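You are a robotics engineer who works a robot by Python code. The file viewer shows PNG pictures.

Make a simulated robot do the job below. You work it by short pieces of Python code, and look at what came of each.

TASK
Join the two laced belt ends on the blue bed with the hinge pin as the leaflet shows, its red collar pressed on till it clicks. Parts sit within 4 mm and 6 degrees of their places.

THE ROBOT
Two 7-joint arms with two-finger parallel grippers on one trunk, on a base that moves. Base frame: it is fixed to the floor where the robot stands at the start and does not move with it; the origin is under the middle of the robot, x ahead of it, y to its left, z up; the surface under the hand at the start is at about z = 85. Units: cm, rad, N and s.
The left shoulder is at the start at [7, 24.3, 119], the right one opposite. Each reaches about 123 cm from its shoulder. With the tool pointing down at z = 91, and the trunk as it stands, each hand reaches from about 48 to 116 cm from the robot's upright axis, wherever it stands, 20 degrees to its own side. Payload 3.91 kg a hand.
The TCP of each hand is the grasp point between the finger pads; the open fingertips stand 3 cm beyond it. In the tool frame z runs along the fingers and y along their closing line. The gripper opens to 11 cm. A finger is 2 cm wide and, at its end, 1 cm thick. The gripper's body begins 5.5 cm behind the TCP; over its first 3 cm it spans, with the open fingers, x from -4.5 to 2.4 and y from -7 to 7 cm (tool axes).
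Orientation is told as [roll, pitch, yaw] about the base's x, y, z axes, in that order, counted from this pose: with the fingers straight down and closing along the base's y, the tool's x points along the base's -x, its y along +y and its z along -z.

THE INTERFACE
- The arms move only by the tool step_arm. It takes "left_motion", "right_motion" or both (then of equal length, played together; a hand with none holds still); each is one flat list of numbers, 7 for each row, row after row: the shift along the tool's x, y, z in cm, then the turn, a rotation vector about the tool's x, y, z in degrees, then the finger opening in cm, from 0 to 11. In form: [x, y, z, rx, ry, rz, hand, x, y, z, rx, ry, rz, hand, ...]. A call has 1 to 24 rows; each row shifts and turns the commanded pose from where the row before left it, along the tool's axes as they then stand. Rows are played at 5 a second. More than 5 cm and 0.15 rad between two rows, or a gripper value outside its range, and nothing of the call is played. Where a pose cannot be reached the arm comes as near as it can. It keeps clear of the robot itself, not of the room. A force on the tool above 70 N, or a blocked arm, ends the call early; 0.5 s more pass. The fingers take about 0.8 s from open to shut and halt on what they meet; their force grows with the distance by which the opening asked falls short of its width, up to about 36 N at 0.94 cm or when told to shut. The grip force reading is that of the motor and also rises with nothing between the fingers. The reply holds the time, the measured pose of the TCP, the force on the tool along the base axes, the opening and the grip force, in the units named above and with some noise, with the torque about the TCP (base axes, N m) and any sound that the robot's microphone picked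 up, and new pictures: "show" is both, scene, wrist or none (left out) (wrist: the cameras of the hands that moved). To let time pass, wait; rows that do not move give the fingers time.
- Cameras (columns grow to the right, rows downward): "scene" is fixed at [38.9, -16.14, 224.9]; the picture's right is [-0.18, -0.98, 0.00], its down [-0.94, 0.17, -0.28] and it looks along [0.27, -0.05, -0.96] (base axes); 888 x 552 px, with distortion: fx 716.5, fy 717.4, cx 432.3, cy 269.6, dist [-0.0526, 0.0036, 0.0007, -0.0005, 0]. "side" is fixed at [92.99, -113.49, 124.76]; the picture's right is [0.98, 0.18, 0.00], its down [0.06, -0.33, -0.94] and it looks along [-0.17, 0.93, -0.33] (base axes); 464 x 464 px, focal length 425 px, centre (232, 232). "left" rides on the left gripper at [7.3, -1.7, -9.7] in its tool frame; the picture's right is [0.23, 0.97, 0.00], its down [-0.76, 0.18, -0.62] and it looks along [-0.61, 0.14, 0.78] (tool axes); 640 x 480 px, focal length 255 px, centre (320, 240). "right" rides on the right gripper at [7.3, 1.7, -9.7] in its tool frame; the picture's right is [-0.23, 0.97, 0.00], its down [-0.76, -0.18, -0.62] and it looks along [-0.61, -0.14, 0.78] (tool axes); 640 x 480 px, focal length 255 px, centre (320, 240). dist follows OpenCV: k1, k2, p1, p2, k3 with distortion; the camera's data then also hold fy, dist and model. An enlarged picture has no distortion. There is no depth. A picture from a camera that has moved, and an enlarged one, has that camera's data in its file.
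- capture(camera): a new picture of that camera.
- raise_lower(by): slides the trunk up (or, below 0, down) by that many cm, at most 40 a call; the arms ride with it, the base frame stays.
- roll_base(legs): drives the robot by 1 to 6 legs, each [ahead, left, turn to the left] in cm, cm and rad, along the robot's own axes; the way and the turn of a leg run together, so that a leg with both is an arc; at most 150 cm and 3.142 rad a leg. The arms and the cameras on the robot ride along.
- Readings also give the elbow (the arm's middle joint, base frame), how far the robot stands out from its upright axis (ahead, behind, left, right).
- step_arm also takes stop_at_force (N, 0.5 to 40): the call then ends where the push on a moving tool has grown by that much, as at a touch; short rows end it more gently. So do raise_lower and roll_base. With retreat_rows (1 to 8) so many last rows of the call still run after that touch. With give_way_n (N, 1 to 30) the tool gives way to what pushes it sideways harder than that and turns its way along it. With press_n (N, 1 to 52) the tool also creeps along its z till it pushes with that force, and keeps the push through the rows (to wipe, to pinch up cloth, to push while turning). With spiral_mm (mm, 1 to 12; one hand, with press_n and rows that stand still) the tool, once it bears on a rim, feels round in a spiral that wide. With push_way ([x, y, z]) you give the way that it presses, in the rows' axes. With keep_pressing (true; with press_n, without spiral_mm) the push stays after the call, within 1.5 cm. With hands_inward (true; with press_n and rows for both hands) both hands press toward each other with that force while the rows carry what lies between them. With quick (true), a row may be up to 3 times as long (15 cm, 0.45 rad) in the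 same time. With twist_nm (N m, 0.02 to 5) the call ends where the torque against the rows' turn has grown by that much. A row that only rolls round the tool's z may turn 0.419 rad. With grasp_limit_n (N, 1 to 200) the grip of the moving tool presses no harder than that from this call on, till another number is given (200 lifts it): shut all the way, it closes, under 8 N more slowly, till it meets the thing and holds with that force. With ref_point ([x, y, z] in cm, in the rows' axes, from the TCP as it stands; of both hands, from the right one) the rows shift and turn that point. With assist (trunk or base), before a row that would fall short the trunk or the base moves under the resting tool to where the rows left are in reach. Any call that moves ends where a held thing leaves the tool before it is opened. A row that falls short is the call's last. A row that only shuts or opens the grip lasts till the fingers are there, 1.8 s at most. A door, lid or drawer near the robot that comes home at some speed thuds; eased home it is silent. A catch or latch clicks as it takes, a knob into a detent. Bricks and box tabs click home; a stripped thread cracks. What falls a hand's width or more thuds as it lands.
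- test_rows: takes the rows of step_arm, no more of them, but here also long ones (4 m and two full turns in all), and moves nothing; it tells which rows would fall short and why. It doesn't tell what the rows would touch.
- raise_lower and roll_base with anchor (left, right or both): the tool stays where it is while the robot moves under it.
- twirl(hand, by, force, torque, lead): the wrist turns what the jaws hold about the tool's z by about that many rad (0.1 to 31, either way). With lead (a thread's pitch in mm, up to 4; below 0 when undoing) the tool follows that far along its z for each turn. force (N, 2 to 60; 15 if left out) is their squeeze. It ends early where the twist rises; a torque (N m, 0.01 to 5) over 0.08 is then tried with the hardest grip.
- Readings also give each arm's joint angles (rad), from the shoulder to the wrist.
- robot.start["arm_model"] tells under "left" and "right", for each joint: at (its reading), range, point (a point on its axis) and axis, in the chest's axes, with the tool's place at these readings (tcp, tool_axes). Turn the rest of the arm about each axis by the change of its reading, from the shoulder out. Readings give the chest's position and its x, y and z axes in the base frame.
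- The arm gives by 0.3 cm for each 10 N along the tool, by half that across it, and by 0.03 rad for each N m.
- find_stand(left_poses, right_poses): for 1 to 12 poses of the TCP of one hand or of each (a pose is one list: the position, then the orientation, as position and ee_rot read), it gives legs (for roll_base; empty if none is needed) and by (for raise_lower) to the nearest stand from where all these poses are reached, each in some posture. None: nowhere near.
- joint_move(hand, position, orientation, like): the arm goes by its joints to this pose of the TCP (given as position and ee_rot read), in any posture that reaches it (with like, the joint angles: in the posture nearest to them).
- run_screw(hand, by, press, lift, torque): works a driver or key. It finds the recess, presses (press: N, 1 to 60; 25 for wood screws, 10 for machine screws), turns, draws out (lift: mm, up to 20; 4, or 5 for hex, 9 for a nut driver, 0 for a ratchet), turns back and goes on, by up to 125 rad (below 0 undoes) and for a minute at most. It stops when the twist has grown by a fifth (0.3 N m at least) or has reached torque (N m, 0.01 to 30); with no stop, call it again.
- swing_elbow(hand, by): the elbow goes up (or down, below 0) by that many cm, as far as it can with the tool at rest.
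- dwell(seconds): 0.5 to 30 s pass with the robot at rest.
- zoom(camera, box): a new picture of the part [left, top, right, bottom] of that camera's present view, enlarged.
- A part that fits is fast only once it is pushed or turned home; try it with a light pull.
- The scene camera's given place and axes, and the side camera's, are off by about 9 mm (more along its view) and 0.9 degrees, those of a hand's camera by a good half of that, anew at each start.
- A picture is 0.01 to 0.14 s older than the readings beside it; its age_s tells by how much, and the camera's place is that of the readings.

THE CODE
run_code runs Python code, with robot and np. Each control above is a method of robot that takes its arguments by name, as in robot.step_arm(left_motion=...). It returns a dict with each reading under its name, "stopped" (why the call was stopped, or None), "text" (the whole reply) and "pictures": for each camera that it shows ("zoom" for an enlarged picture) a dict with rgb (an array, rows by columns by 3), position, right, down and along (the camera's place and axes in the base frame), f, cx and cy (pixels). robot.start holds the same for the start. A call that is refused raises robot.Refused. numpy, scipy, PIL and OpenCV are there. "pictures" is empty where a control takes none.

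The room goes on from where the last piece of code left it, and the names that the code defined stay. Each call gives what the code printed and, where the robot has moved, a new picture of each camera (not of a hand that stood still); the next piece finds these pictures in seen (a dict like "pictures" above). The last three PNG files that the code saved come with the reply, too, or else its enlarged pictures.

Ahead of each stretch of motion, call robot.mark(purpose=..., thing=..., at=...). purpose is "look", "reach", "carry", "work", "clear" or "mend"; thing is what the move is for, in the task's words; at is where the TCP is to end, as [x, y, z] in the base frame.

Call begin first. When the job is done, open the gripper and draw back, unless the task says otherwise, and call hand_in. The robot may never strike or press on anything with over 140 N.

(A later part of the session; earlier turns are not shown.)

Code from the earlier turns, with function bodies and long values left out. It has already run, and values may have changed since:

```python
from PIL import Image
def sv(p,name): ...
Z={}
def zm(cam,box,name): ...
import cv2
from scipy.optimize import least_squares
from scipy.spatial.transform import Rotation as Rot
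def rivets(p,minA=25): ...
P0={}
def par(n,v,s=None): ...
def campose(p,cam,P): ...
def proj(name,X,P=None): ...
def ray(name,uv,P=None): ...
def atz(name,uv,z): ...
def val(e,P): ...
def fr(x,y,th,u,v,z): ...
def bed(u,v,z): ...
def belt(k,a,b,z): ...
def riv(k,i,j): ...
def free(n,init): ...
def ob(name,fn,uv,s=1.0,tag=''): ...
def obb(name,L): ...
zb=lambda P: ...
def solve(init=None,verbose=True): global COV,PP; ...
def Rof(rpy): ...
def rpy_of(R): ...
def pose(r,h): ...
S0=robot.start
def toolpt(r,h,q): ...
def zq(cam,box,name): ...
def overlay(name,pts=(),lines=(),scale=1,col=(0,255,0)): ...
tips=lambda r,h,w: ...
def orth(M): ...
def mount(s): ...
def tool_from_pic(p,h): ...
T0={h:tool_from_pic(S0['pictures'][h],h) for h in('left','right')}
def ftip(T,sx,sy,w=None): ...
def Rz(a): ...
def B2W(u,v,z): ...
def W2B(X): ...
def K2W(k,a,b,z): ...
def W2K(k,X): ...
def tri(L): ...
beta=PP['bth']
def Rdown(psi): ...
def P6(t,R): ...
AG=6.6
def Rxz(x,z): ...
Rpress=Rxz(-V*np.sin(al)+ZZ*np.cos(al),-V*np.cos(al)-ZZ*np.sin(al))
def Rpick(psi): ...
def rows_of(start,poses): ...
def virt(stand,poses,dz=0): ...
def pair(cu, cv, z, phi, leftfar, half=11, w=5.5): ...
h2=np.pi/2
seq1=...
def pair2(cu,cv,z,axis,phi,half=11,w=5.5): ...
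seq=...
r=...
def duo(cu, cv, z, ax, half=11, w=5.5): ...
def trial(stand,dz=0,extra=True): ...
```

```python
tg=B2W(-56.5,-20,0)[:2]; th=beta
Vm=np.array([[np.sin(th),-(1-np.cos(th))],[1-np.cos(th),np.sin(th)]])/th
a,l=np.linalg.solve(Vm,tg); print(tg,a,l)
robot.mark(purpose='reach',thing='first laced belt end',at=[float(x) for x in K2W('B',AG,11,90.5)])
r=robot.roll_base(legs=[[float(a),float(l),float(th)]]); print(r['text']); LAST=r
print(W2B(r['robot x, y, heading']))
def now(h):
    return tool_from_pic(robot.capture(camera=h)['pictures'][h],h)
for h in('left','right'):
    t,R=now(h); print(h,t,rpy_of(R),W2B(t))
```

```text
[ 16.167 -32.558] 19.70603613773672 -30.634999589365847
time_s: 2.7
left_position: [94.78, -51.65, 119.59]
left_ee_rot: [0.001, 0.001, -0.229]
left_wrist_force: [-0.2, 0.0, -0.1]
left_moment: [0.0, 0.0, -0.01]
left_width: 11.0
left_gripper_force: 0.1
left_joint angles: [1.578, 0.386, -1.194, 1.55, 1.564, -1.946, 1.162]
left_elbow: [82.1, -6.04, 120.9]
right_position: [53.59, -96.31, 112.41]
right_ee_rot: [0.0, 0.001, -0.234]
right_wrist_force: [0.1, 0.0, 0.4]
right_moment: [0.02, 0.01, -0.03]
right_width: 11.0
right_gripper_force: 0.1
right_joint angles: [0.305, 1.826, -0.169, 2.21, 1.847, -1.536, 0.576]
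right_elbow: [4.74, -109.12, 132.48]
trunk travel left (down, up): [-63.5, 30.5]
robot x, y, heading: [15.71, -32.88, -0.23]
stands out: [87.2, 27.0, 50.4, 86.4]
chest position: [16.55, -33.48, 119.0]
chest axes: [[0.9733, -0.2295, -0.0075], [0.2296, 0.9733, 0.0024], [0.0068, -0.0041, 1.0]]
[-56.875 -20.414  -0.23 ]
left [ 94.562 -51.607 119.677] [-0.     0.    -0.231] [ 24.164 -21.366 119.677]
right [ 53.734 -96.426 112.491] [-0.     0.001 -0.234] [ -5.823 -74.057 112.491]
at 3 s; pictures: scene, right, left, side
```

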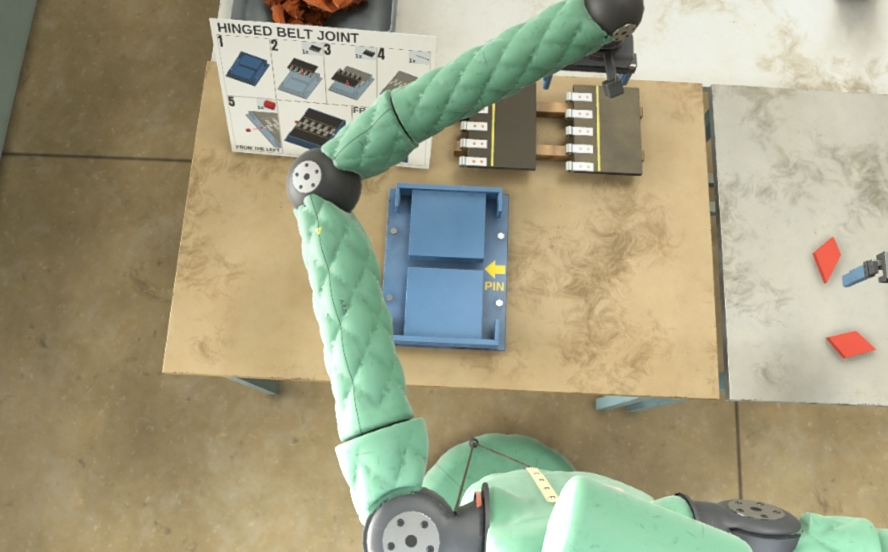

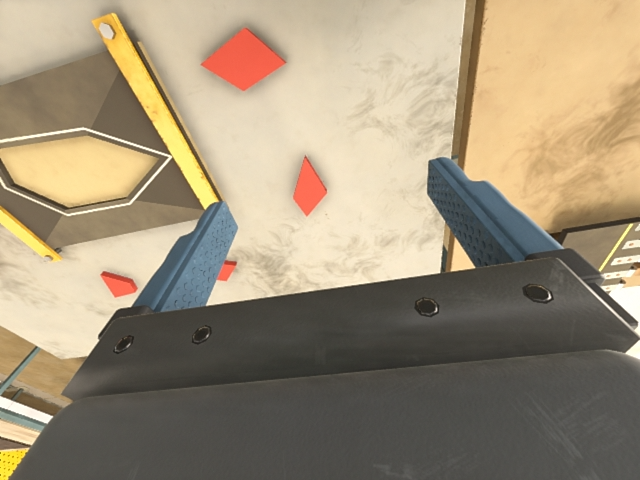

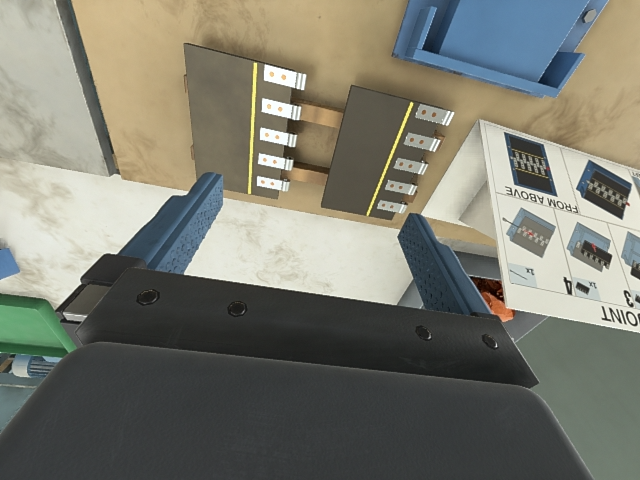

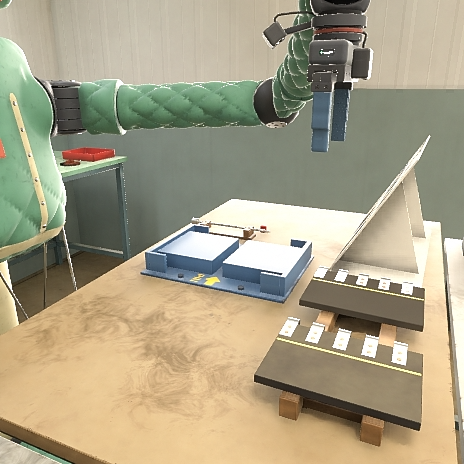

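```python
INST={}
def campose(p,cam,P):
    if '_R' not in p: p['_R']=orth(np.array([p['right'],p['down'],p['along']],float).T)
    R=p['_R']
    t=np.array(p['position'],float)+R@np.array([P[f'{cam}_t{i}'] for i in range(3)])
    k=p.get('_inst')
    if k and f'{k}_0' in P: t=t+np.array([P[f'{k}_{i}'] for i in range(3)])
    return t,R@Rot.from_rotvec([P[f'{cam}_r{i}'] for i in range(3)]).as_matrix()
def inst(k,s=0.08):
    for i in range(3):
        if f'{k}_{i}' not in P0: par(f'{k}_{i}',0,s)
    return k
SIZE={'scene':(888,552),'side':(464,464),'left':(640,480),'right':(640,480)}
def zat(cam,Xs,name,mag=None,pad=12,k=None):
    Z[name]=robot.capture(camera=cam)['pictures'][cam]
    uv=proj(name,np.atleast_2d(Xs)); W,H=SIZE[cam]
    c=(uv.min(0)+uv.max(0))/2; hw=(uv.max(0)-uv.min(0))/2+pad
    if mag: hw=np.array([W,H])/2/mag
    s=min(max(hw[0]/W,hw[1]/H),.5); hw=np.array([W,H])*s
    c=np.clip(c,hw,np.array([W,H])-hw)
    p=zq(cam,[*(c-hw),*(c+hw)],name)
    if k: p['_inst']=inst(k)
    return p
def autoriv(name,k,tol=12,s=0.6,add=True):
    det=np.array([d[:2] for d in rivets(Z[name],12)]); n=0; E=[]
    for i in range(5):
        for j in range(2):
            uv=proj(name,riv(k,i,j)(PP))
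            if len(det)==0: continue
            d=np.linalg.norm(det-uv,axis=1); m=d.argmin()
            if d[m]<tol:
                if add: ob(name,riv(k,i,j),det[m],s,f'riv{k}{i}{j}')
                E.append(det[m]-uv)
    print(name,k,len(E),np.mean(E,0) if E else None,np.std(E,0) if E else None)
def beltlines(k,dz=0,P=None):
    P=P or PP; c=[(P['a0'],P['Wh']),(P['a1'],P['Wh']),(P['a1'],-P['Wh']),(P['a0'],-P['Wh'])]
    return [(K2W(k,*c[i],P['zt']+dz),K2W(k,*c[(i+1)%4],P['zt']+dz)) for i in range(4)]
for k in 'AB':
    zat('left',[l[0] for l in beltlines(k)],'l1_'+k,k='i1l'); autoriv('l1_'+k,k)
zq('left',[380,0,620,130],'l1_bed')['_inst']='i1l'
bp=[bed(u,v,'hw')(PP) for u in('Lo','Lc') for v in('Wo','-Wo')]+[bed('ub','vb','hbo')(PP),bed('Lp','-Wp','hp')(PP)]
Image.fromarray(np.hstack([overlay('l1_'+k,[riv(k,i,j)(PP) for i in range(5) for j in range(2)]+[l[0] for l in beltlines(k)]) for k in 'BA'])).save('a.png')
Image.fromarray(overlay('l1_bed',bp,scale=2)).save('b.png')
zq('left',[0,0,640,480],'l1_full')
X,e=tri([('c_leaf',(812,92)),('l1_full',(507,310))]); print('leaf top right',W2B(X),e)
```

```text
l1_A A 0 None None
l1_B B 10 [ 1.183 -5.012] [0.166 0.458]
leaf top right [ 36.188   3.823 111.674] [0.077, 0.077]
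at 3 s; pictures: a.png, b.png
```

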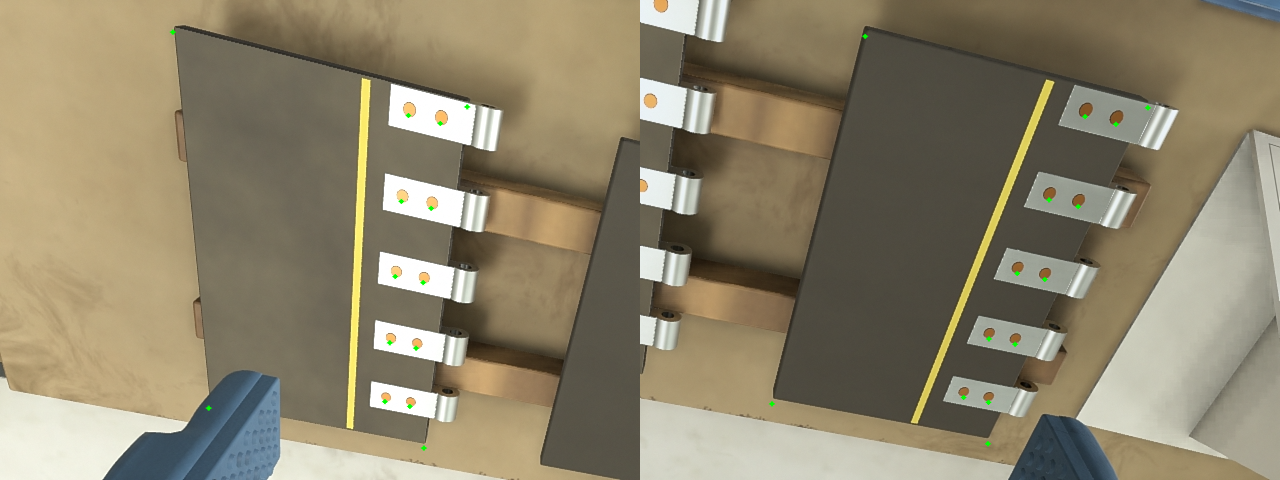

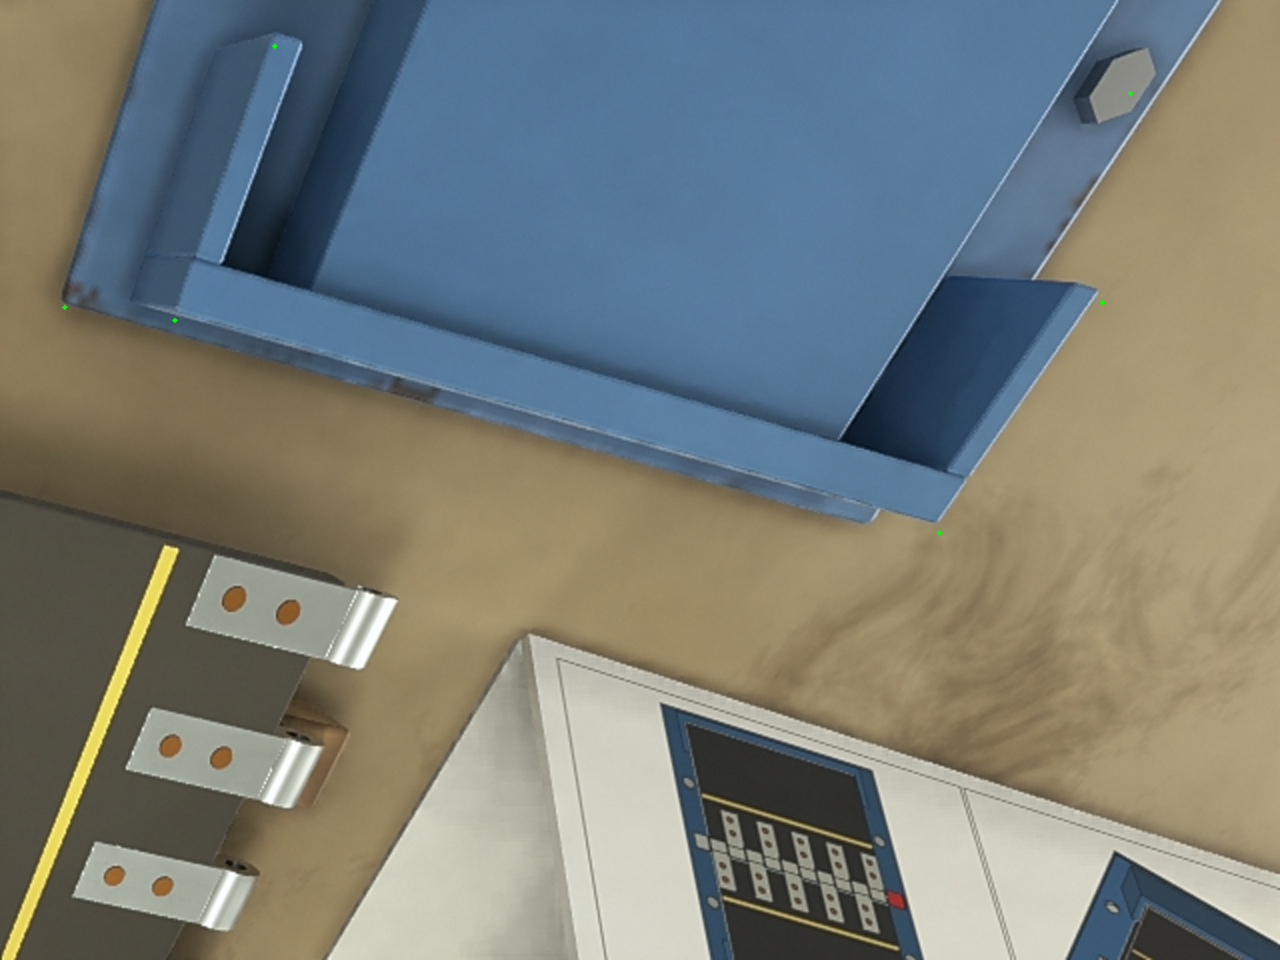

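```python
def rivets(p,minA=25):
    rgb=p['rgb'].astype(float); R_,G_,B_=rgb[...,0],rgb[...,1],rgb[...,2]
    m=(((R_-B_)>0.3*R_)&((R_-G_)>0.14*R_)&(R_>70)).astype(np.uint8)
    n,l,st,c=cv2.connectedComponentsWithStats(m)
    return [(float(c[i][0]+.5),float(c[i][1]+.5),int(st[i,4])) for i in range(1,n) if minA<st[i,4]<9000 and st[i,4]>0.5*st[i,2]*st[i,3] and st[i,0]>0 and st[i,1]>0 and st[i,0]+st[i,2]<m.shape[1] and st[i,1]+st[i,3]<m.shape[0]]
autoriv('l1_A','A')
obb('l1_bed',[(u,v,z,x/2,y/2) for u,v,z,x,y in[('Lc','-Wo','hw',277,32),('Lc','-Wi','hw',302,39),('Lo','-Wo','hw',177,311),('Lo','Wo','hw',937,523),('Lc','Wo','hw',1099,290),('Lc','Wi','hw',1075,282),('ub','vb','hbo',1122,85),('Lp','-Wp','hp',65,301)]])
ob('l1_A',belt('A','a1','Wh','zt'),(774-640,398),1.2);ob('l1_A',belt('A','a0','Wh','zt'),(988-640,438),1.2);ob('l1_B',belt('B','a0','Wh','zt'),(424.5,443),1.2)
for n in Z:
    if n.startswith('l_'): Z[n]['_inst']=inst('i0l') if 'f' not in n else None
    if n.startswith('r_'): Z[n]['_inst']=inst('i0r') if 'f' not in n else None
solve(PP)
beta=PP['bth']; U=Rz(beta)@[1,0,0]; V=Rz(beta)@[0,1,0]
from scipy.interpolate import PchipInterpolator
def ease(n,ramp=0.25):
    # progress at the ends of n rows, with gentle start and stop
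    s=(np.arange(n)+.5)/n; v=np.minimum(1,np.minimum(s,1-s)/ramp+0.15); c=np.cumsum(v); return c/c[-1]
def bez(pts,s):
    p=[np.asarray(x,float) for x in pts]
    while len(p)>1: p=[(1-s)*a+s*b for a,b in zip(p[:-1],p[1:])]
    return p[0]
def slerp(Ra,Rb,s): return Ra@Rot.from_rotvec(s*Rot.from_matrix(Ra.T@Rb).as_rotvec()).as_matrix()
def lim(rows):
    a=np.array(rows).reshape(-1,7); return round(np.linalg.norm(a[:,:3],axis=1).max(),2),round(np.radians(np.linalg.norm(a[:,3:6],axis=1).max()),3)
CMD={h:now(h) for h in('left','right')}
print({h:(W2B(CMD[h][0]),rpy_of(CMD[h][1])) for h in CMD}, W2B(K2W('B',AG,0,0)),PP['Bth']-beta)
```

```text
l1_A A 10 [ 0.462 -6.061] [0.148 0.291]
rms 0.6340334909541664
  out s_bedN -Lp,-Wp,hp [-1.395 -3.121]
  out s_bedF Lo,-Wo,hw [1.613 3.357]
scene_t0=-0.480(0.198), scene_r0=-0.017(0.002), scene_t1=0.523(0.203), scene_r1=0.001(0.001), scene_t2=-0.778(0.152), scene_r2=-0.009(0.001), side_t0=-0.287(0.128), side_r0=-0.001(0.001), side_t1=-0.429(0.099), side_r1=-0.008(0.001), side_t2=-0.374(0.118), side_r2=-0.010(0.001), left_t0=0.166(0.026), left_r0=-0.007(0.002), left_t1=-0.258(0.045), left_r1=-0.003(0.001), left_t2=-0.883(0.078), left_r2=0.008(0.001), right_t0=-0.303(0.035), right_r0=-0.011(0.003), right_t1=0.192(0.062), right_r1=0.006(0.002), right_t2=0.308(0.078), right_r2=-0.011(0.002), bx=75.609(0.047), by=-25.388(0.043), bth=-0.223(0.001), Lp=16.420(0.026), Wp=12.458(0.024), hp=85.636(0.088), g=1.251(0.015), Wb=7.463(0.019), hb=88.976(0.086), Lo=16.062(0.024), Wi=10.096(0.020), Wo=10.747(0.017), hw=89.797(0.083), Lc=11.039(0.018), ub=7.009(0.020), vb=10.987(0.021), hbo=86.098(0.089), Ax=104.968(0.074), Ay=-34.664(0.054), Ath=-1.793(0.001), Bx=100.110(0.082), By=-56.104(0.061), Bth=-1.794(0.001), zt=89.475(0.091), th=1.049(0.043),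 a0=1.000(0.001), a1=14.984(0.032), Wh=9.942(0.019), ar1=2.205(0.024), ar2=3.802(0.024), b0=-8.983(0.020), pit=3.988(0.006), dzr=0.166(0.026), tip0=82.818(0.057), tip1=-7.711(0.054), tip2=87.711(0.095), col0=79.997(0.058), col1=-0.498(0.060), col2=86.824(0.100), fw=0.980(0.010), fo=5.567(0.023), fz=3.010(0.059), i1l_0=0.061(0.063), i1l_1=-0.034(0.051), i1l_2=0.106(0.068), i0l_0=-0.039(0.053), i0l_1=-0.071(0.053), i0l_2=-0.021(0.062), i0r_0=0.080(0.074), i0r_1=0.112(0.079), i0r_2=0.072(0.084)
{'left': (array([ 24.281, -21.379, 119.677]), array([-0.   ,  0.   , -0.231])), 'right': (array([ -5.625, -74.116, 112.491]), array([-0.   ,  0.001, -0.234]))} [ 30.687 -31.137   0.   ] -1.5707200013949654
at 3 s; pictures: none, as the robot has not moved
```

```python
def go(L=None,R=None,test=True,dry=False,start=None,**kw):
    global LAST
    st=start or CMD; a={}
    if L is not None: a['left_motion']=rows_of(st['left'],L)
    if R is not None: a['right_motion']=rows_of(st['right'],R)
    print({k:(len(v)//7,lim(v)) for k,v in a.items()})
    if test or dry:
        t=robot.test_rows(**a)
        if dry or 'every row is in reach' not in t['text']: print(t['text']); return None
    r=robot.step_arm(**a,**kw); LAST=r
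    if not r['stopped']:
        if L is not None: CMD['left']=L[-1][:2]
        if R is not None: CMD['right']=R[-1][:2]
    print(r['text']); status(); return r
def status():
    for h in('left','right'):
        t,R=now(h); print(h,'bed-frame',W2B(t),'meas-cmd',Rz(-beta)@(t-CMD[h][0]),'rot err',Rz(-beta)@Rot.from_matrix(R@CMD[h][1].T).as_rotvec(),'F',Rz(-beta)@np.array(LAST[h+'_wrist_force']))
cB=W2B(K2W('B',AG,0,0)); (tl,Rl,_),(tr,Rr,_)=duo(cB[0],cB[1],94.5,0,12.2)
L=[];Rr_=[]
y0=rpy_of(CMD['left'][1])[2]
for s,s2 in zip(ease(24,.25),ease(24,.1)):
    w=11+(5.5-11)*min(1,s*1.5)
    L.append((bez([CMD['left'][0],tl+[0,0,9],tl],s),Rdown(y0+(beta-np.pi-y0)*s2),w))
    Rr_.append((bez([CMD['right'][0],tr+[0,0,9]-6*V,tr],s),slerp(CMD['right'][1],Rr,s),w))
robot.mark(purpose='reach',thing='first laced belt end',at=[float(x) for x in K2W('B',AG,-11,90.5)])
r=go(L,Rr_)
```

```text
{'left_motion': (24, (np.float64(2.34), np.float64(0.141))), 'right_motion': (24, (np.float64(3.92), np.float64(0.001)))}
right hand would fall short: row 20, 21, 22, 23 (row 20: joint 1, 2 at its end (1 is at the shoulder); short by 0.9 cm and 0.0 rad; another posture of the arm reaches the last pose; with assist the robot looks for a place from which the rows are in reach)
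at 3 s; pictures: scene, side
```

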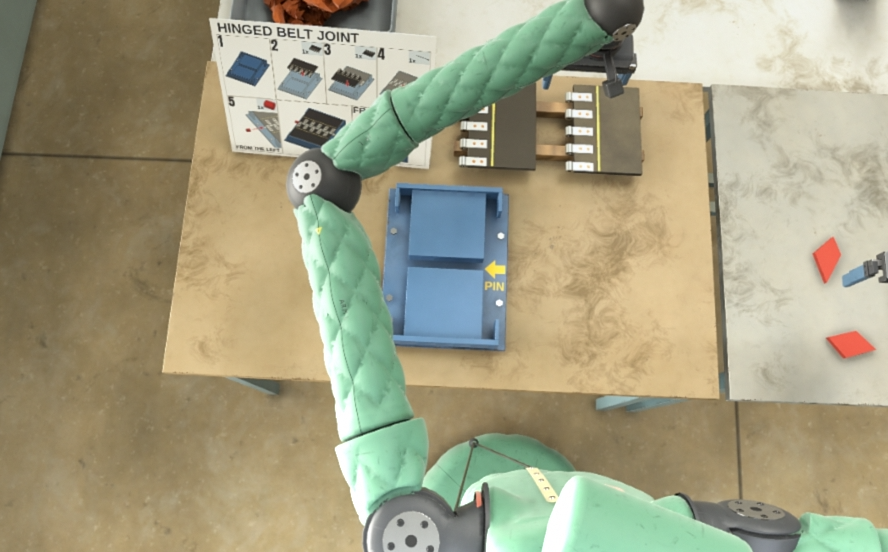

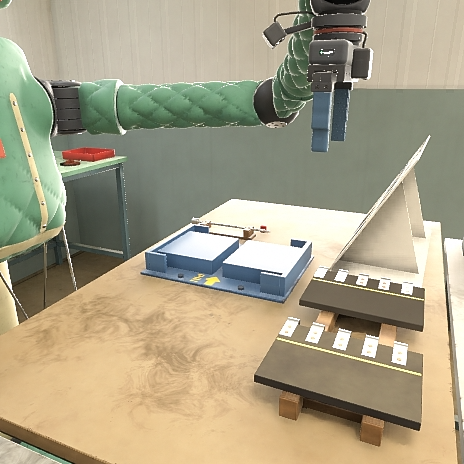

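```python
AM=S0['arm_model']
def fk(h,q,r=None):
    r=r or LAST; m=AM[h]; R=np.eye(3); t=np.zeros(3); pts=[]
    for i in range(7):
        p=np.array(m['point'][i]); ax=np.array(m['axis'][i]); ax=ax/np.linalg.norm(ax)
        pts.append(R@p+t)
        Q=Rot.from_rotvec(ax*(q[i]-m['at'][i])).as_matrix(); t=t+R@(p-Q@p); R=R@Q
    C=np.array(r['chest axes']).T; c=np.array(r['chest position'])
    return c+C@(R@np.array(m['tcp'])+t),orth(C@R@np.array(m['tool_axes']).T),[c+C@p for p in pts]
def ik(h,t,R,q0,ez):
    rg=np.array(AM[h]['range'])
    def f(q):
        a,b,p=fk(h,q); return np.r_[a-t,30*Rot.from_matrix(b@R.T).as_rotvec(),0.05*(p[3][2]-ez)]
    S=least_squares(f,np.clip(q0,rg[:,0]+1e-3,rg[:,1]-1e-3),bounds=(rg[:,0],rg[:,1])); return S.x,np.linalg.norm(S.fun[:6])
for h in('left','right'): print(fk(h,LAST[h+'_joint angles'])[0],CMD[h][0])
tmid=B2W(12,-42,103)
qg,e=ik('right',tmid,Rdown(beta),[1.6,0.6,-1.3,1.6,1.6,-1.8,1.0],122); print(qg,e)
q0=np.array(LAST['right_joint angles'])
for s in np.linspace(0,1,6):
    a,b,p=fk('right',q0+(qg-q0)*s); print(W2B(a),b[:,2],W2B(p[3]))
q=qg
for t,R in [(tr,Rr),duo(6.6,0,91,h2)[1][:2],duo(30.77,-9.2,90.5,2*h2,13)[1][:2],duo(-6.6,0,91,h2)[1][:2],(B2W(-19.8,18.86,88.8),Rdown(beta)),(B2W(0,-34,90.7),Rdown(beta+h2))]:
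    q,e=ik('right',t,R,q,120); print(q,round(e,3))
```

```text
[ 93.848 -51.024 120.34 ] [ 94.562 -51.607 119.677]
[ 52.822 -95.685 113.204] [ 53.734 -96.426 112.491]
[ 1.652  0.894 -1.614  2.011  1.626 -1.567  1.107] 1.3506693898308851e-13
[ -6.678 -73.595 113.204] [ 0.006 -0.004 -1.   ] [-50.863 -97.296 132.715]
[ -4.335 -72.76  107.551] [ 0.048  0.14  -0.989] [-48.778 -98.904 122.73 ]
[  0.08  -67.281 103.142] [ 0.054  0.24  -0.969] [-42.011 -98.317 115.331]
[  5.007 -58.773 101.156] [ 0.027  0.262 -0.965] [-32.316 -95.638 112.38 ]
[  9.057 -49.538 101.377] [-0.004  0.184 -0.983] [-22.06  -91.09  114.708]
[ 12. -42. 103.] [ 0. -0. -1.] [-13.666 -84.98  122.   ]
[ 1.601  0.648 -1.716  1.813  1.564 -1.441  1.155] 0.0
[ 1.602  0.339 -1.78   1.902  1.534 -1.372 -0.016] 0.0
[ 1.618 -0.085 -2.028  0.666  1.972 -1.33  -2.459] 0.0
[ 1.603  0.328 -1.794  2.159  1.477 -1.376  0.258] 0.0
[ 1.605 -0.312 -1.803  1.778  1.553 -1.325  2.08 ] 0.0
[ 1.615  0.81  -1.832  2.243  1.452 -1.372 -0.139] 0.0
at 3 s; pictures: none, as the robot has not moved
```

```python
r=robot.joint_move(hand='right',position=[float(x) for x in tmid],orientation=[0.,0.,float(beta)],like=[float(x) for x in qg]); LAST=r; print(r['text'])
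CMD['right']=(tmid,Rdown(beta)); status()
```

```text
time_s: 9.0
left_position: [94.82, -51.87, 119.38]
left_ee_rot: [0.003, 0.002, -0.229]
left_wrist_force: [-0.6, -0.2, 0.5]
left_moment: [0.02, -0.03, -0.01]
left_width: 11.0
left_gripper_force: 0.0
left_joint angles: [1.583, 0.382, -1.194, 1.552, 1.566, -1.95, 1.169]
left_elbow: [81.97, -6.59, 120.59]
right_position: [78.11, -69.0, 103.08]
right_ee_rot: [0.003, -0.002, -0.227]
right_wrist_force: [-0.1, -0.5, 0.5]
right_moment: [0.01, -0.03, 0.0]
right_width: 11.0
right_gripper_force: 0.1
right_joint angles: [1.632, 0.902, -1.564, 2.04, 1.62, -1.595, 1.133]
right_elbow: [43.32, -105.33, 121.17]
trunk travel left (down, up): [-63.5, 30.5]
robot x, y, heading: [15.69, -32.83, -0.229]
stands out: [87.3, 27.0, 50.3, 72.6]
chest position: [16.91, -33.52, 118.71]
chest axes: [[0.9734, -0.2289, -0.0106], [0.229, 0.9734, 0.0019], [0.0099, -0.0042, 0.9999]]
left bed-frame [ 24.472 -21.445 119.46 ] meas-cmd [ 0.19  -0.066 -0.217] rot err [ 0.003  0.002 -0.   ] F [-0.541 -0.328  0.5  ]
right bed-frame [ 12.192 -42.009 103.128] meas-cmd [ 0.192 -0.009  0.128] rot err [ 0.004 -0.001 -0.002] F [ 0.013 -0.51   0.5  ]
at 9 s; pictures: scene, right, side
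```

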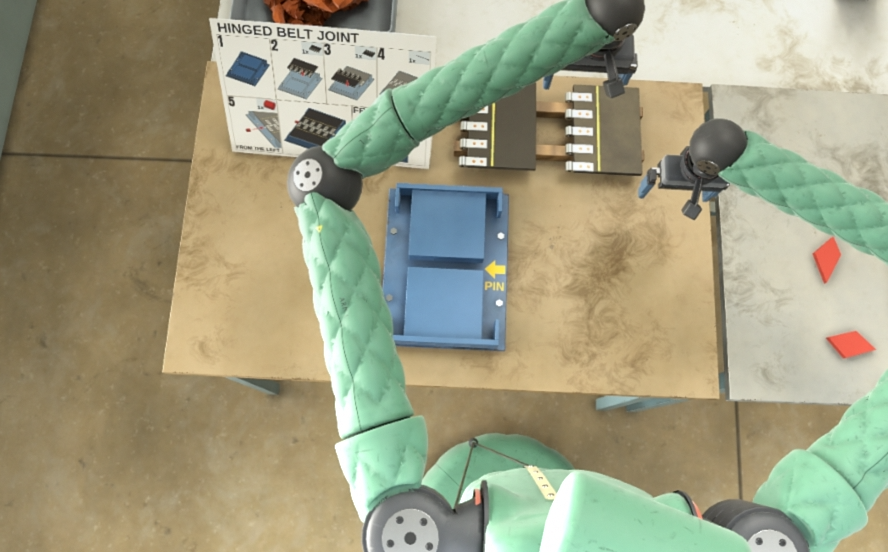

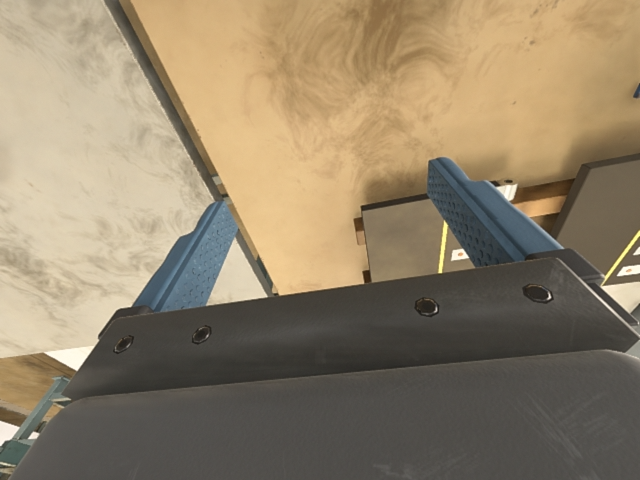

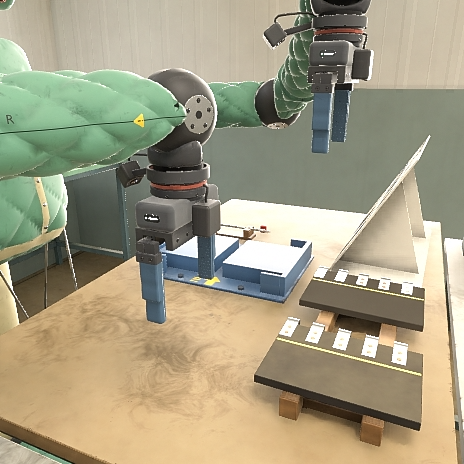

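```python
zq('right',[330,140,640,290],'r2_B')['_inst']=inst('i2r')
L=[];Rr_=[]
for s,s2 in zip(ease(24,.25),ease(24,.1)):
    w=11+(5.5-11)*min(1,s*1.5)
    L.append((bez([CMD['left'][0],tl+[0,0,9],tl],s),Rdown(y0+(beta-np.pi-y0)*s2),5.5 if s>0.3 else 11))
    Rr_.append((bez([CMD['right'][0],tr+[0,0,4],tr],s),slerp(CMD['right'][1],Rr,s),5.5 if s>0.3 else 11))
r=go(L,Rr_)
```

```text
{'left_motion': (24, (np.float64(2.34), np.float64(0.141))), 'right_motion': (24, (np.float64(1.16), np.float64(0.0)))}
time_s: 14.3
left_position: [110.84, -65.38, 94.22]
left_ee_rot: [-0.003, -0.004, 2.919]
left_wrist_force: [-0.4, -0.5, -0.4]
left_moment: [0.01, 0.04, 0.01]
left_width: 5.48
left_gripper_force: 0.0
left_joint angles: [1.501, 0.052, -1.529, 0.85, 1.485, -1.548, -2.337]
left_elbow: [80.44, -24.38, 115.58]
right_position: [86.82, -59.76, 94.4]
right_ee_rot: [0.0, -0.001, -0.222]
right_wrist_force: [-0.2, 0.3, 0.2]
right_moment: [0.02, -0.01, 0.0]
right_width: 5.55
right_gripper_force: 0.1
right_joint angles: [1.527, 0.661, -1.609, 1.848, 1.504, -1.513, 1.18]
right_elbow: [53.76, -98.09, 117.3]
left joints allow a turn about the tool's z of: [0.524, -5.411]
right joints allow a turn about the tool's z of: [1.745, -4.014]
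trunk travel left (down, up): [-63.5, 30.5]
robot x, y, heading: [15.69, -32.83, -0.229]
stands out: [110.0, 27.0, 31.9, 62.7]
chest position: [17.1, -33.5, 119.32]
chest axes: [[0.9734, -0.229, -0.012], [0.229, 0.9734, 0.0024], [0.0111, -0.005, 0.9999]]
left bed-frame [ 43.186 -31.074  94.316] meas-cmd [ 0.299  0.063 -0.184] rot err [0.005 0.003 0.   ] F [-0.28  -0.576 -0.4  ]
right bed-frame [ 18.762 -31.096  94.409] meas-cmd [ 0.275  0.041 -0.091] rot err [-0.001 -0.002  0.002] F [-0.261  0.248  0.2  ]
at 14 s; pictures: scene, right, left, side, 086_zoom.png
```

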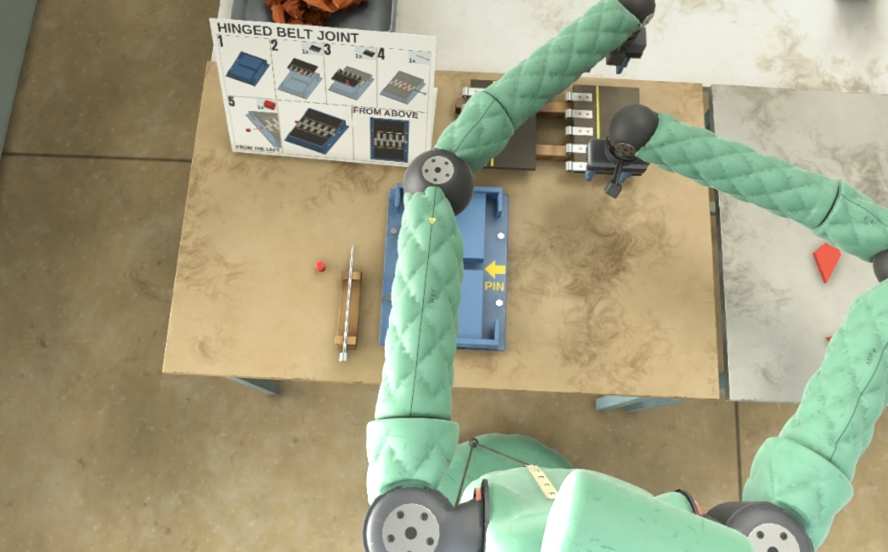

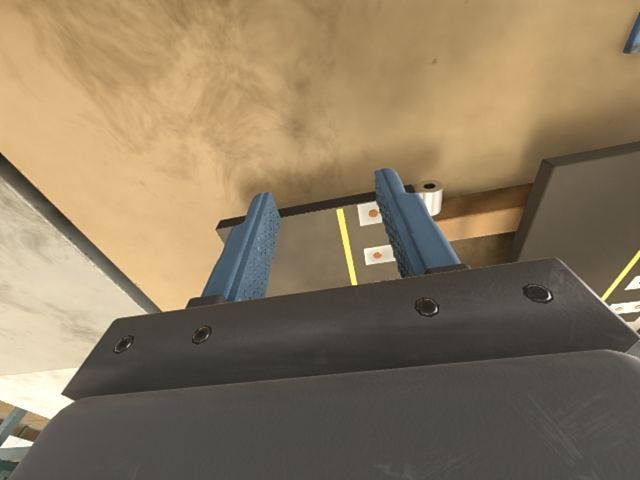

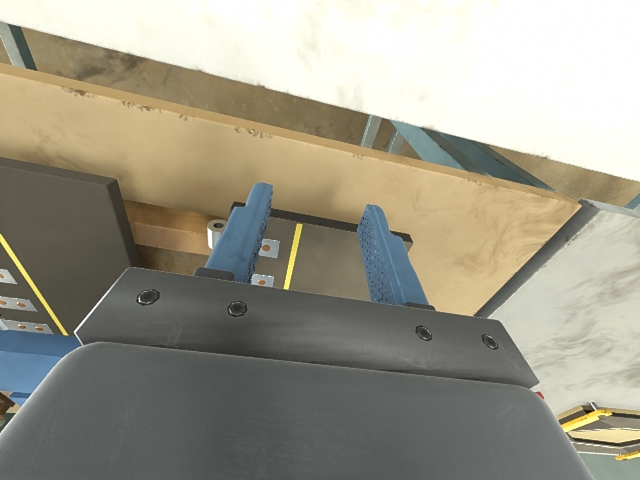

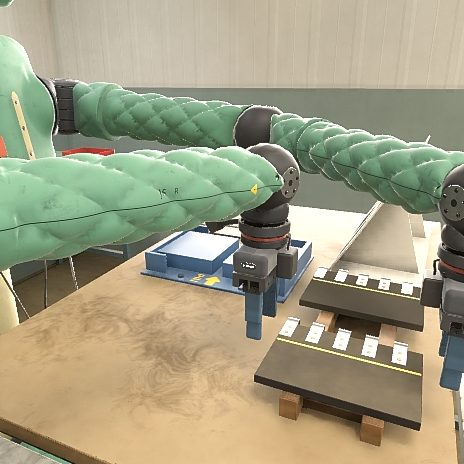

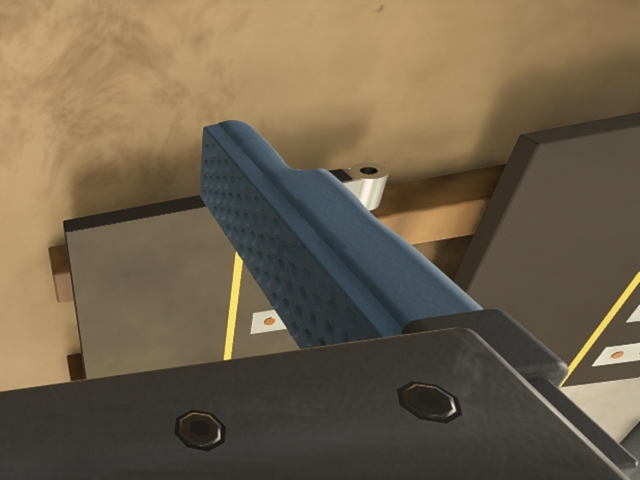

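```python
T3={h:now(h) for h in('left','right')}
zq('left',[190,150,430,330],'l3_B')['_inst']=inst('i3l'); zq('right',[205,135,455,322],'r3_B')['_inst']=inst('i3r')
zq('left',[0,150,240,340],'l3_A')['_inst']=inst('i3l'); zq('right',[400,140,640,330],'r3_A')['_inst']=inst('i3r')
zq('side',[225,290,305,390],'s3_R'); zq('side',[364,330,464,440],'s3_L')
def beltpts(k): return [l[0] for l in beltlines(k)]+[l[0] for l in beltlines(k,-PP['th'])]+[riv(k,i,j)(PP) for i in range(5) for j in range(2)]
def tp(T,w): return [ftip(T,sx,sy,w)(PP) for sx in(1,-1) for sy in(1,-1)]
Image.fromarray(overlay('l3_B',beltpts('B')+tp(T3['left'],5.5),scale=2)).save('a.png')
Image.fromarray(overlay('r3_B',beltpts('B')+tp(T3['right'],5.5),scale=2)).save('b.png')
Image.fromarray(np.hstack([overlay('s3_R',beltpts('B')+tp(T3['right'],5.5)),overlay('s3_L',beltpts('B')+tp(T3['left'],5.5))])).save('c.png')
```

```text
at 14 s; pictures: a.png, b.png, c.png
```

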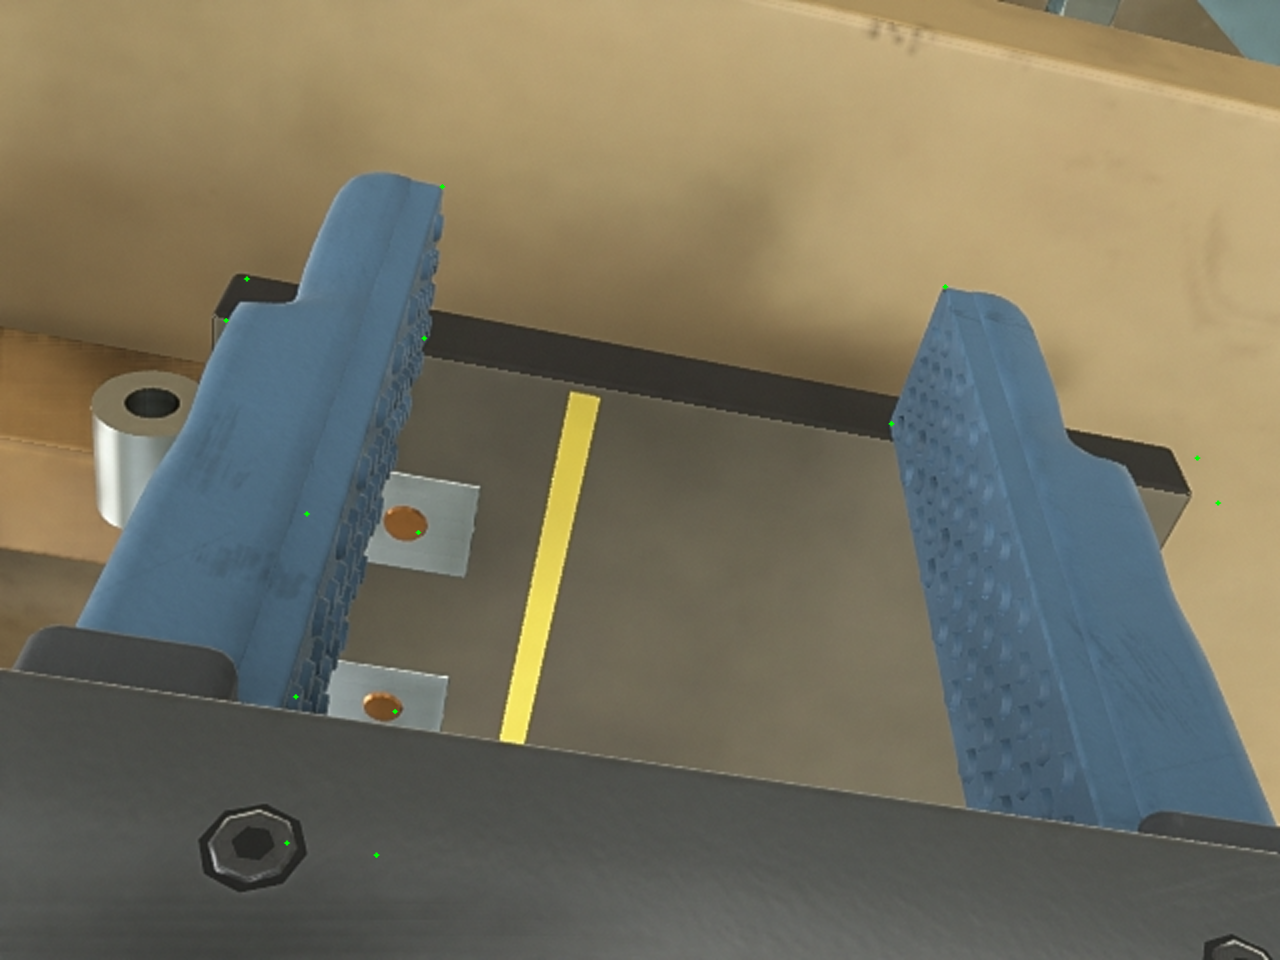

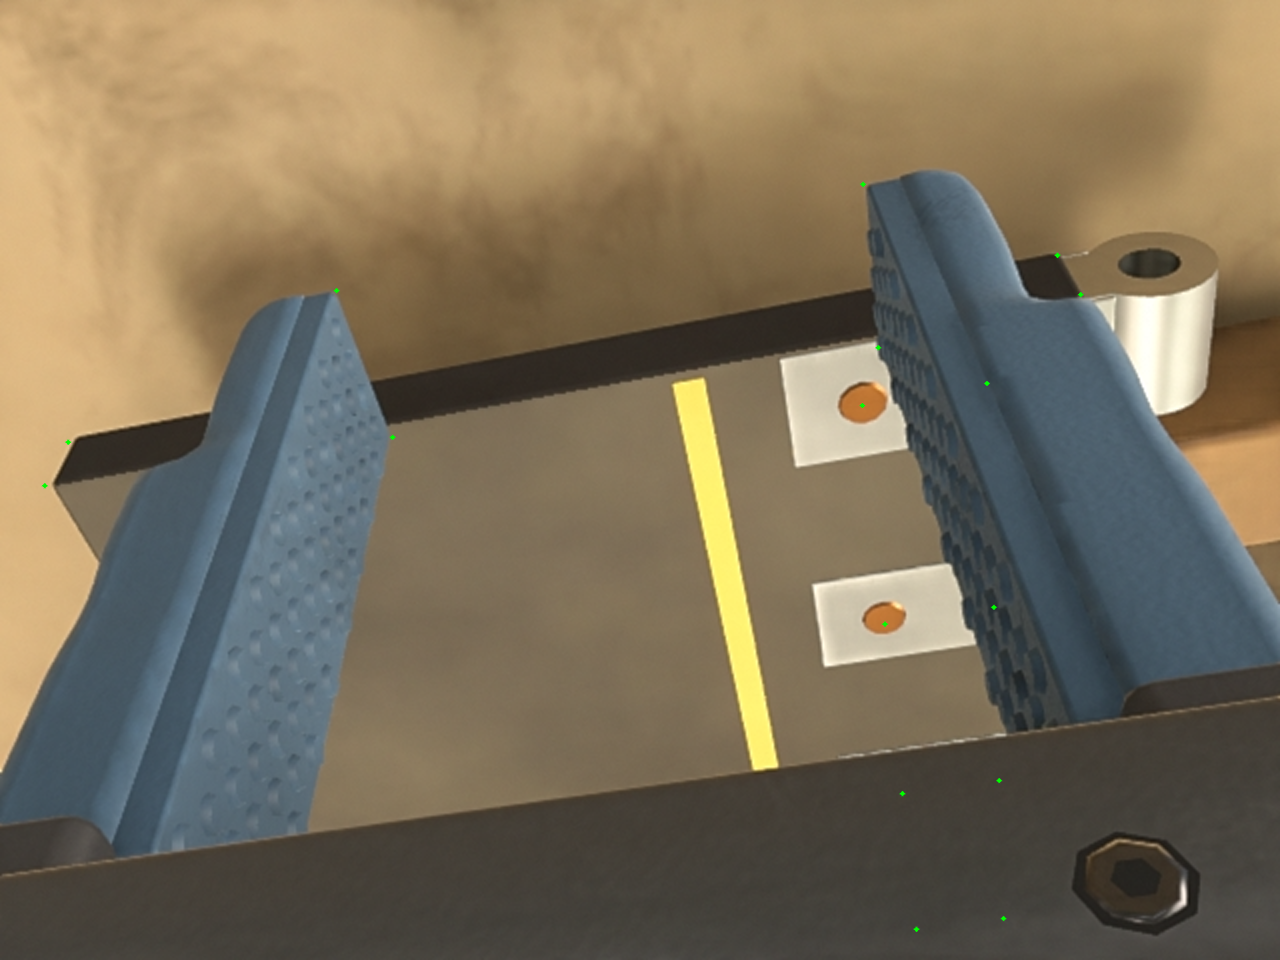

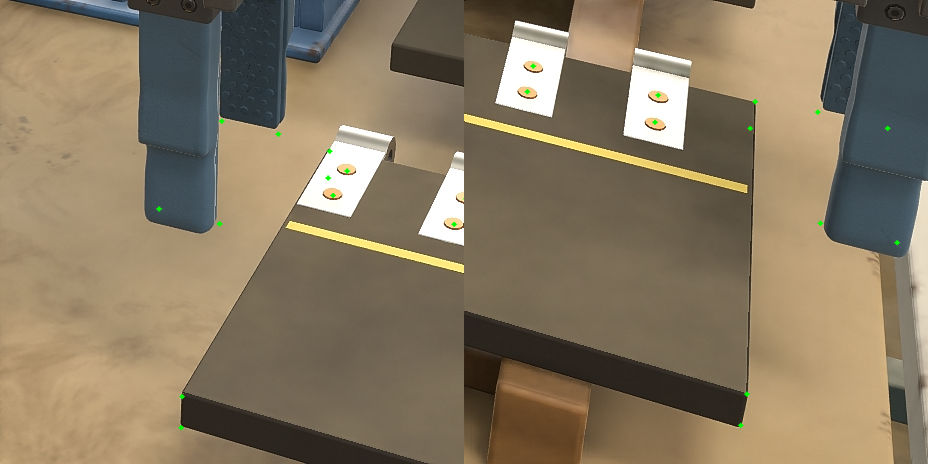

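```python
par('ah',0.0); par('kw',0.9)
def ioff(k,P): return np.array([P[f'{k}_{i}'] for i in range(3)])
def ftipi(T,k,sx,sy,w):
    f=ftip(T,sx,sy,w); return lambda P: f(P)+ioff(k,P)
def bore(k,i,s): return belt(k,'ah',lambda P:P['b0']+i*P['pit']+s*P['kw'],lambda P:P['zt']-P['th']/2)
def ob2(n,fn,x,y,s=1.0,tag=''): ob(n,fn,(x/2,y/2),s,tag)
for a,b,z,x,y in[('a0','Wh',zb,237,272),('a0','Wh','zt',213,316),('a1','Wh',zb,1171,448),('a1','Wh','zt',1191,494)]: ob2('l3_B',belt('B',a,b,z),x,y,1.2,f'{a}{b}')
ob2('l3_B',riv('B',4,1),405.5,524,.7,'riv');ob2('l3_B',riv('B',3,1),383,707.5,.7,'riv');ob2('l3_B',bore('B',4,1),152.5,403,.7,'bore')
for sx,sy,x,y in[(1,-1,443,185),(1,1,946,288),(-1,1,891,423)]: ob2('l3_B',ftipi(T3['left'],'i3l',sx,sy,5.5),x,y,1.5,'f')
for a,b,z,x,y in[('a0','-Wh',zb,1060,253),('a0','-Wh','zt',1083,295),('a1','-Wh',zb,77,436),('a1','-Wh','zt',52,486)]: ob2('r3_B',belt('B',a,b,z),x,y,1.2,f'{a}{b}')
ob2('r3_B',riv('B',0,1),863,403.5,.7,'riv');ob2('r3_B',riv('B',1,1),885,618.5,.7,'riv');ob2('r3_B',bore('B',0,-1),1149.5,263.5,.7,'bore')
for sx,sy,x,y in[(1,-1,334,291),(-1,-1,390,433),(1,1,866,185)]: ob2('r3_B',ftipi(T3['right'],'i3r',sx,sy,5.5),x,y,1.5,'f')
ob('r2_B',belt('B','a1','-Wh','zt'),(66,232),1.2);ob('r2_B',belt('B','a1','-Wh',zb),(63.5,220),1.2);ob('r2_B',bore('B',0,-1),(368.5,170.5),.7);ob('r2_B',riv('B',2,1),(269.5,321.5),.7,'r2riv');ob('r2_B',belt('A','a1','-Wh','zt'),(537,145),1.2)
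ob('s3_R',ftipi(T3['right'],'i3r',-1,1,5.5),(277,128),2,'f');ob('s3_L',ftipi(T3['left'],'i3l',-1,-1,5.5),(822-464,109),2,'f')
solve(PP)
beta=PP['bth']; U=Rz(beta)@[1,0,0]; V=Rz(beta)@[0,1,0]
for h,k in(('left','i3l'),('right','i3r')): print(h,W2K('B',T3[h][0]+ioff(k,PP)),W2K('B',T3[h][0]))
```

```text
rms 0.6674767043185904
  out s_bedF Lo,-Wo,hw [1.622 3.155]
  out l3_B riv [ 0.364 -2.321]
scene_t0=-0.391(0.187), scene_r0=-0.018(0.001), scene_t1=0.446(0.195), scene_r1=0.000(0.001), scene_t2=-0.782(0.137), scene_r2=-0.009(0.001), side_t0=-0.243(0.094), side_r0=-0.000(0.001), side_t1=-0.370(0.091), side_r1=-0.009(0.001), side_t2=-0.336(0.079), side_r2=-0.010(0.001), left_t0=0.146(0.022), left_r0=-0.006(0.001), left_t1=-0.243(0.044), left_r1=-0.002(0.001), left_t2=-0.933(0.064), left_r2=0.009(0.001), right_t0=-0.302(0.029), right_r0=-0.014(0.003), right_t1=0.159(0.055), right_r1=0.006(0.002), right_t2=0.267(0.063), right_r2=-0.013(0.001), bx=75.588(0.035), by=-25.357(0.036), bth=-0.222(0.001), Lp=16.418(0.023), Wp=12.461(0.023), hp=85.610(0.081), g=1.251(0.015), Wb=7.462(0.018), hb=88.960(0.080), Lo=16.062(0.021), Wi=10.098(0.019), Wo=10.750(0.015), hw=89.774(0.075), Lc=11.038(0.015), ub=7.008(0.019), vb=10.988(0.020), hbo=86.082(0.082), Ax=104.961(0.045), Ay=-34.605(0.042), Ath=-1.793(0.001), Bx=100.110(0.046), By=-56.047(0.043), Bth=-1.793(0.001), zt=89.438(0.078), th=1.103(0.029), a0=1.000(0.001), a1=14.983(0.024), Wh=9.933(0.015), ar1=2.218(0.016), ar2=3.817(0.016), b0=-8.985(0.016), pit=3.987(0.005), dzr=0.157(0.020), tip0=82.787(0.049), tip1=-7.671(0.050), tip2=87.701(0.088), col0=79.962(0.053), col1=-0.457(0.056), col2=86.811(0.094), fw=0.981(0.008), fo=5.585(0.015), fz=3.009(0.059), i1l_0=0.096(0.050), i1l_1=-0.030(0.042), i1l_2=0.013(0.049), i0l_0=-0.031(0.050),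 i0l_1=-0.054(0.051), i0l_2=-0.044(0.059), i0r_0=0.040(0.061), i0r_1=0.130(0.068), i0r_2=0.025(0.072), i2r_0=0.016(0.053), i2r_1=0.038(0.049), i2r_2=0.040(0.057), i3l_0=0.047(0.059), i3l_1=-0.190(0.051), i3l_2=0.175(0.051), i3r_0=-0.055(0.044), i3r_1=0.014(0.038), i3r_2=0.050(0.047), ah=0.002(0.019), kw=0.875(0.022)
left [ 6.774 12.596 94.491] [ 6.6   12.508 94.316]
right [  6.606 -11.972  94.459] [  6.608 -11.915  94.409]
at 14 s; pictures: none, as the robot has not moved
```

```python
def rebase():
    for h in('left','right'): CMD[h]=now(h)
rebase()
tl=K2W('B',AG,11.25,90.4)-ioff('i3l',PP); tr=K2W('B',AG,-11.25,90.4)-ioff('i3r',PP)
Rl=Rdown(PP['Bth']-h2); Rr=Rdown(PP['Bth']+h2)
L=[(bez([CMD['left'][0],tl+0.9*U+[0,0,0.6],tl],s),slerp(CMD['left'][1],Rl,s),5.5) for s in ease(6,.3)]
Rr_=[(bez([CMD['right'][0],tr-0.7*U+[0,0,0.6],tr],s),slerp(CMD['right'][1],Rr,s),5.5) for s in ease(6,.3)]
r=go(L,Rr_)
for h in('left','right'): print(W2K('B',now(h)[0]))
```

```text
{'left_motion': (6, (np.float64(1.22), np.float64(0.001))), 'right_motion': (6, (np.float64(1.19), np.float64(0.001)))}
time_s: 16.6
left_position: [109.47, -65.01, 90.27]
left_ee_rot: [0.003, 0.006, 2.922]
left_wrist_force: [-0.4, -0.4, 1.0]
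left_moment: [-0.02, -0.01, 0.03]
left_width: 5.48
left_gripper_force: 0.1
left_joint angles: [1.456, 0.084, -1.531, 0.918, 1.452, -1.51, -2.295]
left_elbow: [80.88, -22.51, 113.43]
right_position: [87.32, -59.93, 90.46]
right_ee_rot: [0.001, 0.007, -0.222]
right_wrist_force: [-0.3, 0.4, 0.2]
right_moment: [0.03, 0.05, 0.02]
right_width: 5.55
right_gripper_force: 0.0
right_joint angles: [1.48, 0.651, -1.623, 1.817, 1.47, -1.484, 1.162]
right_elbow: [54.0, -97.33, 115.14]
left joints allow a turn about the tool's z of: [0.524, -5.411]
right joints allow a turn about the tool's z of: [1.745, -4.014]
trunk travel left (down, up): [-63.5, 30.5]
robot x, y, heading: [15.69, -32.83, -0.229]
stands out: [108.5, 27.0, 33.4, 62.3]
chest position: [17.1, -33.48, 119.32]
chest axes: [[0.9734, -0.2289, -0.0119], [0.229, 0.9734, 0.0021], [0.0111, -0.0048, 0.9999]]
left bed-frame [ 41.585 -31.055  90.292] meas-cmd [-0.265 -0.103  0.067] rot err [-0.005 -0.004  0.001] F [-0.302 -0.478  1.   ]
right bed-frame [ 19.269 -31.087  90.406] meas-cmd [-0.224  0.04   0.055] rot err [0.001 0.007 0.003] F [-0.381  0.324  0.2  ]
[ 6.529 10.898 90.292]
[  6.562 -11.417  90.406]
at 17 s; pictures: scene, right, left, side
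```

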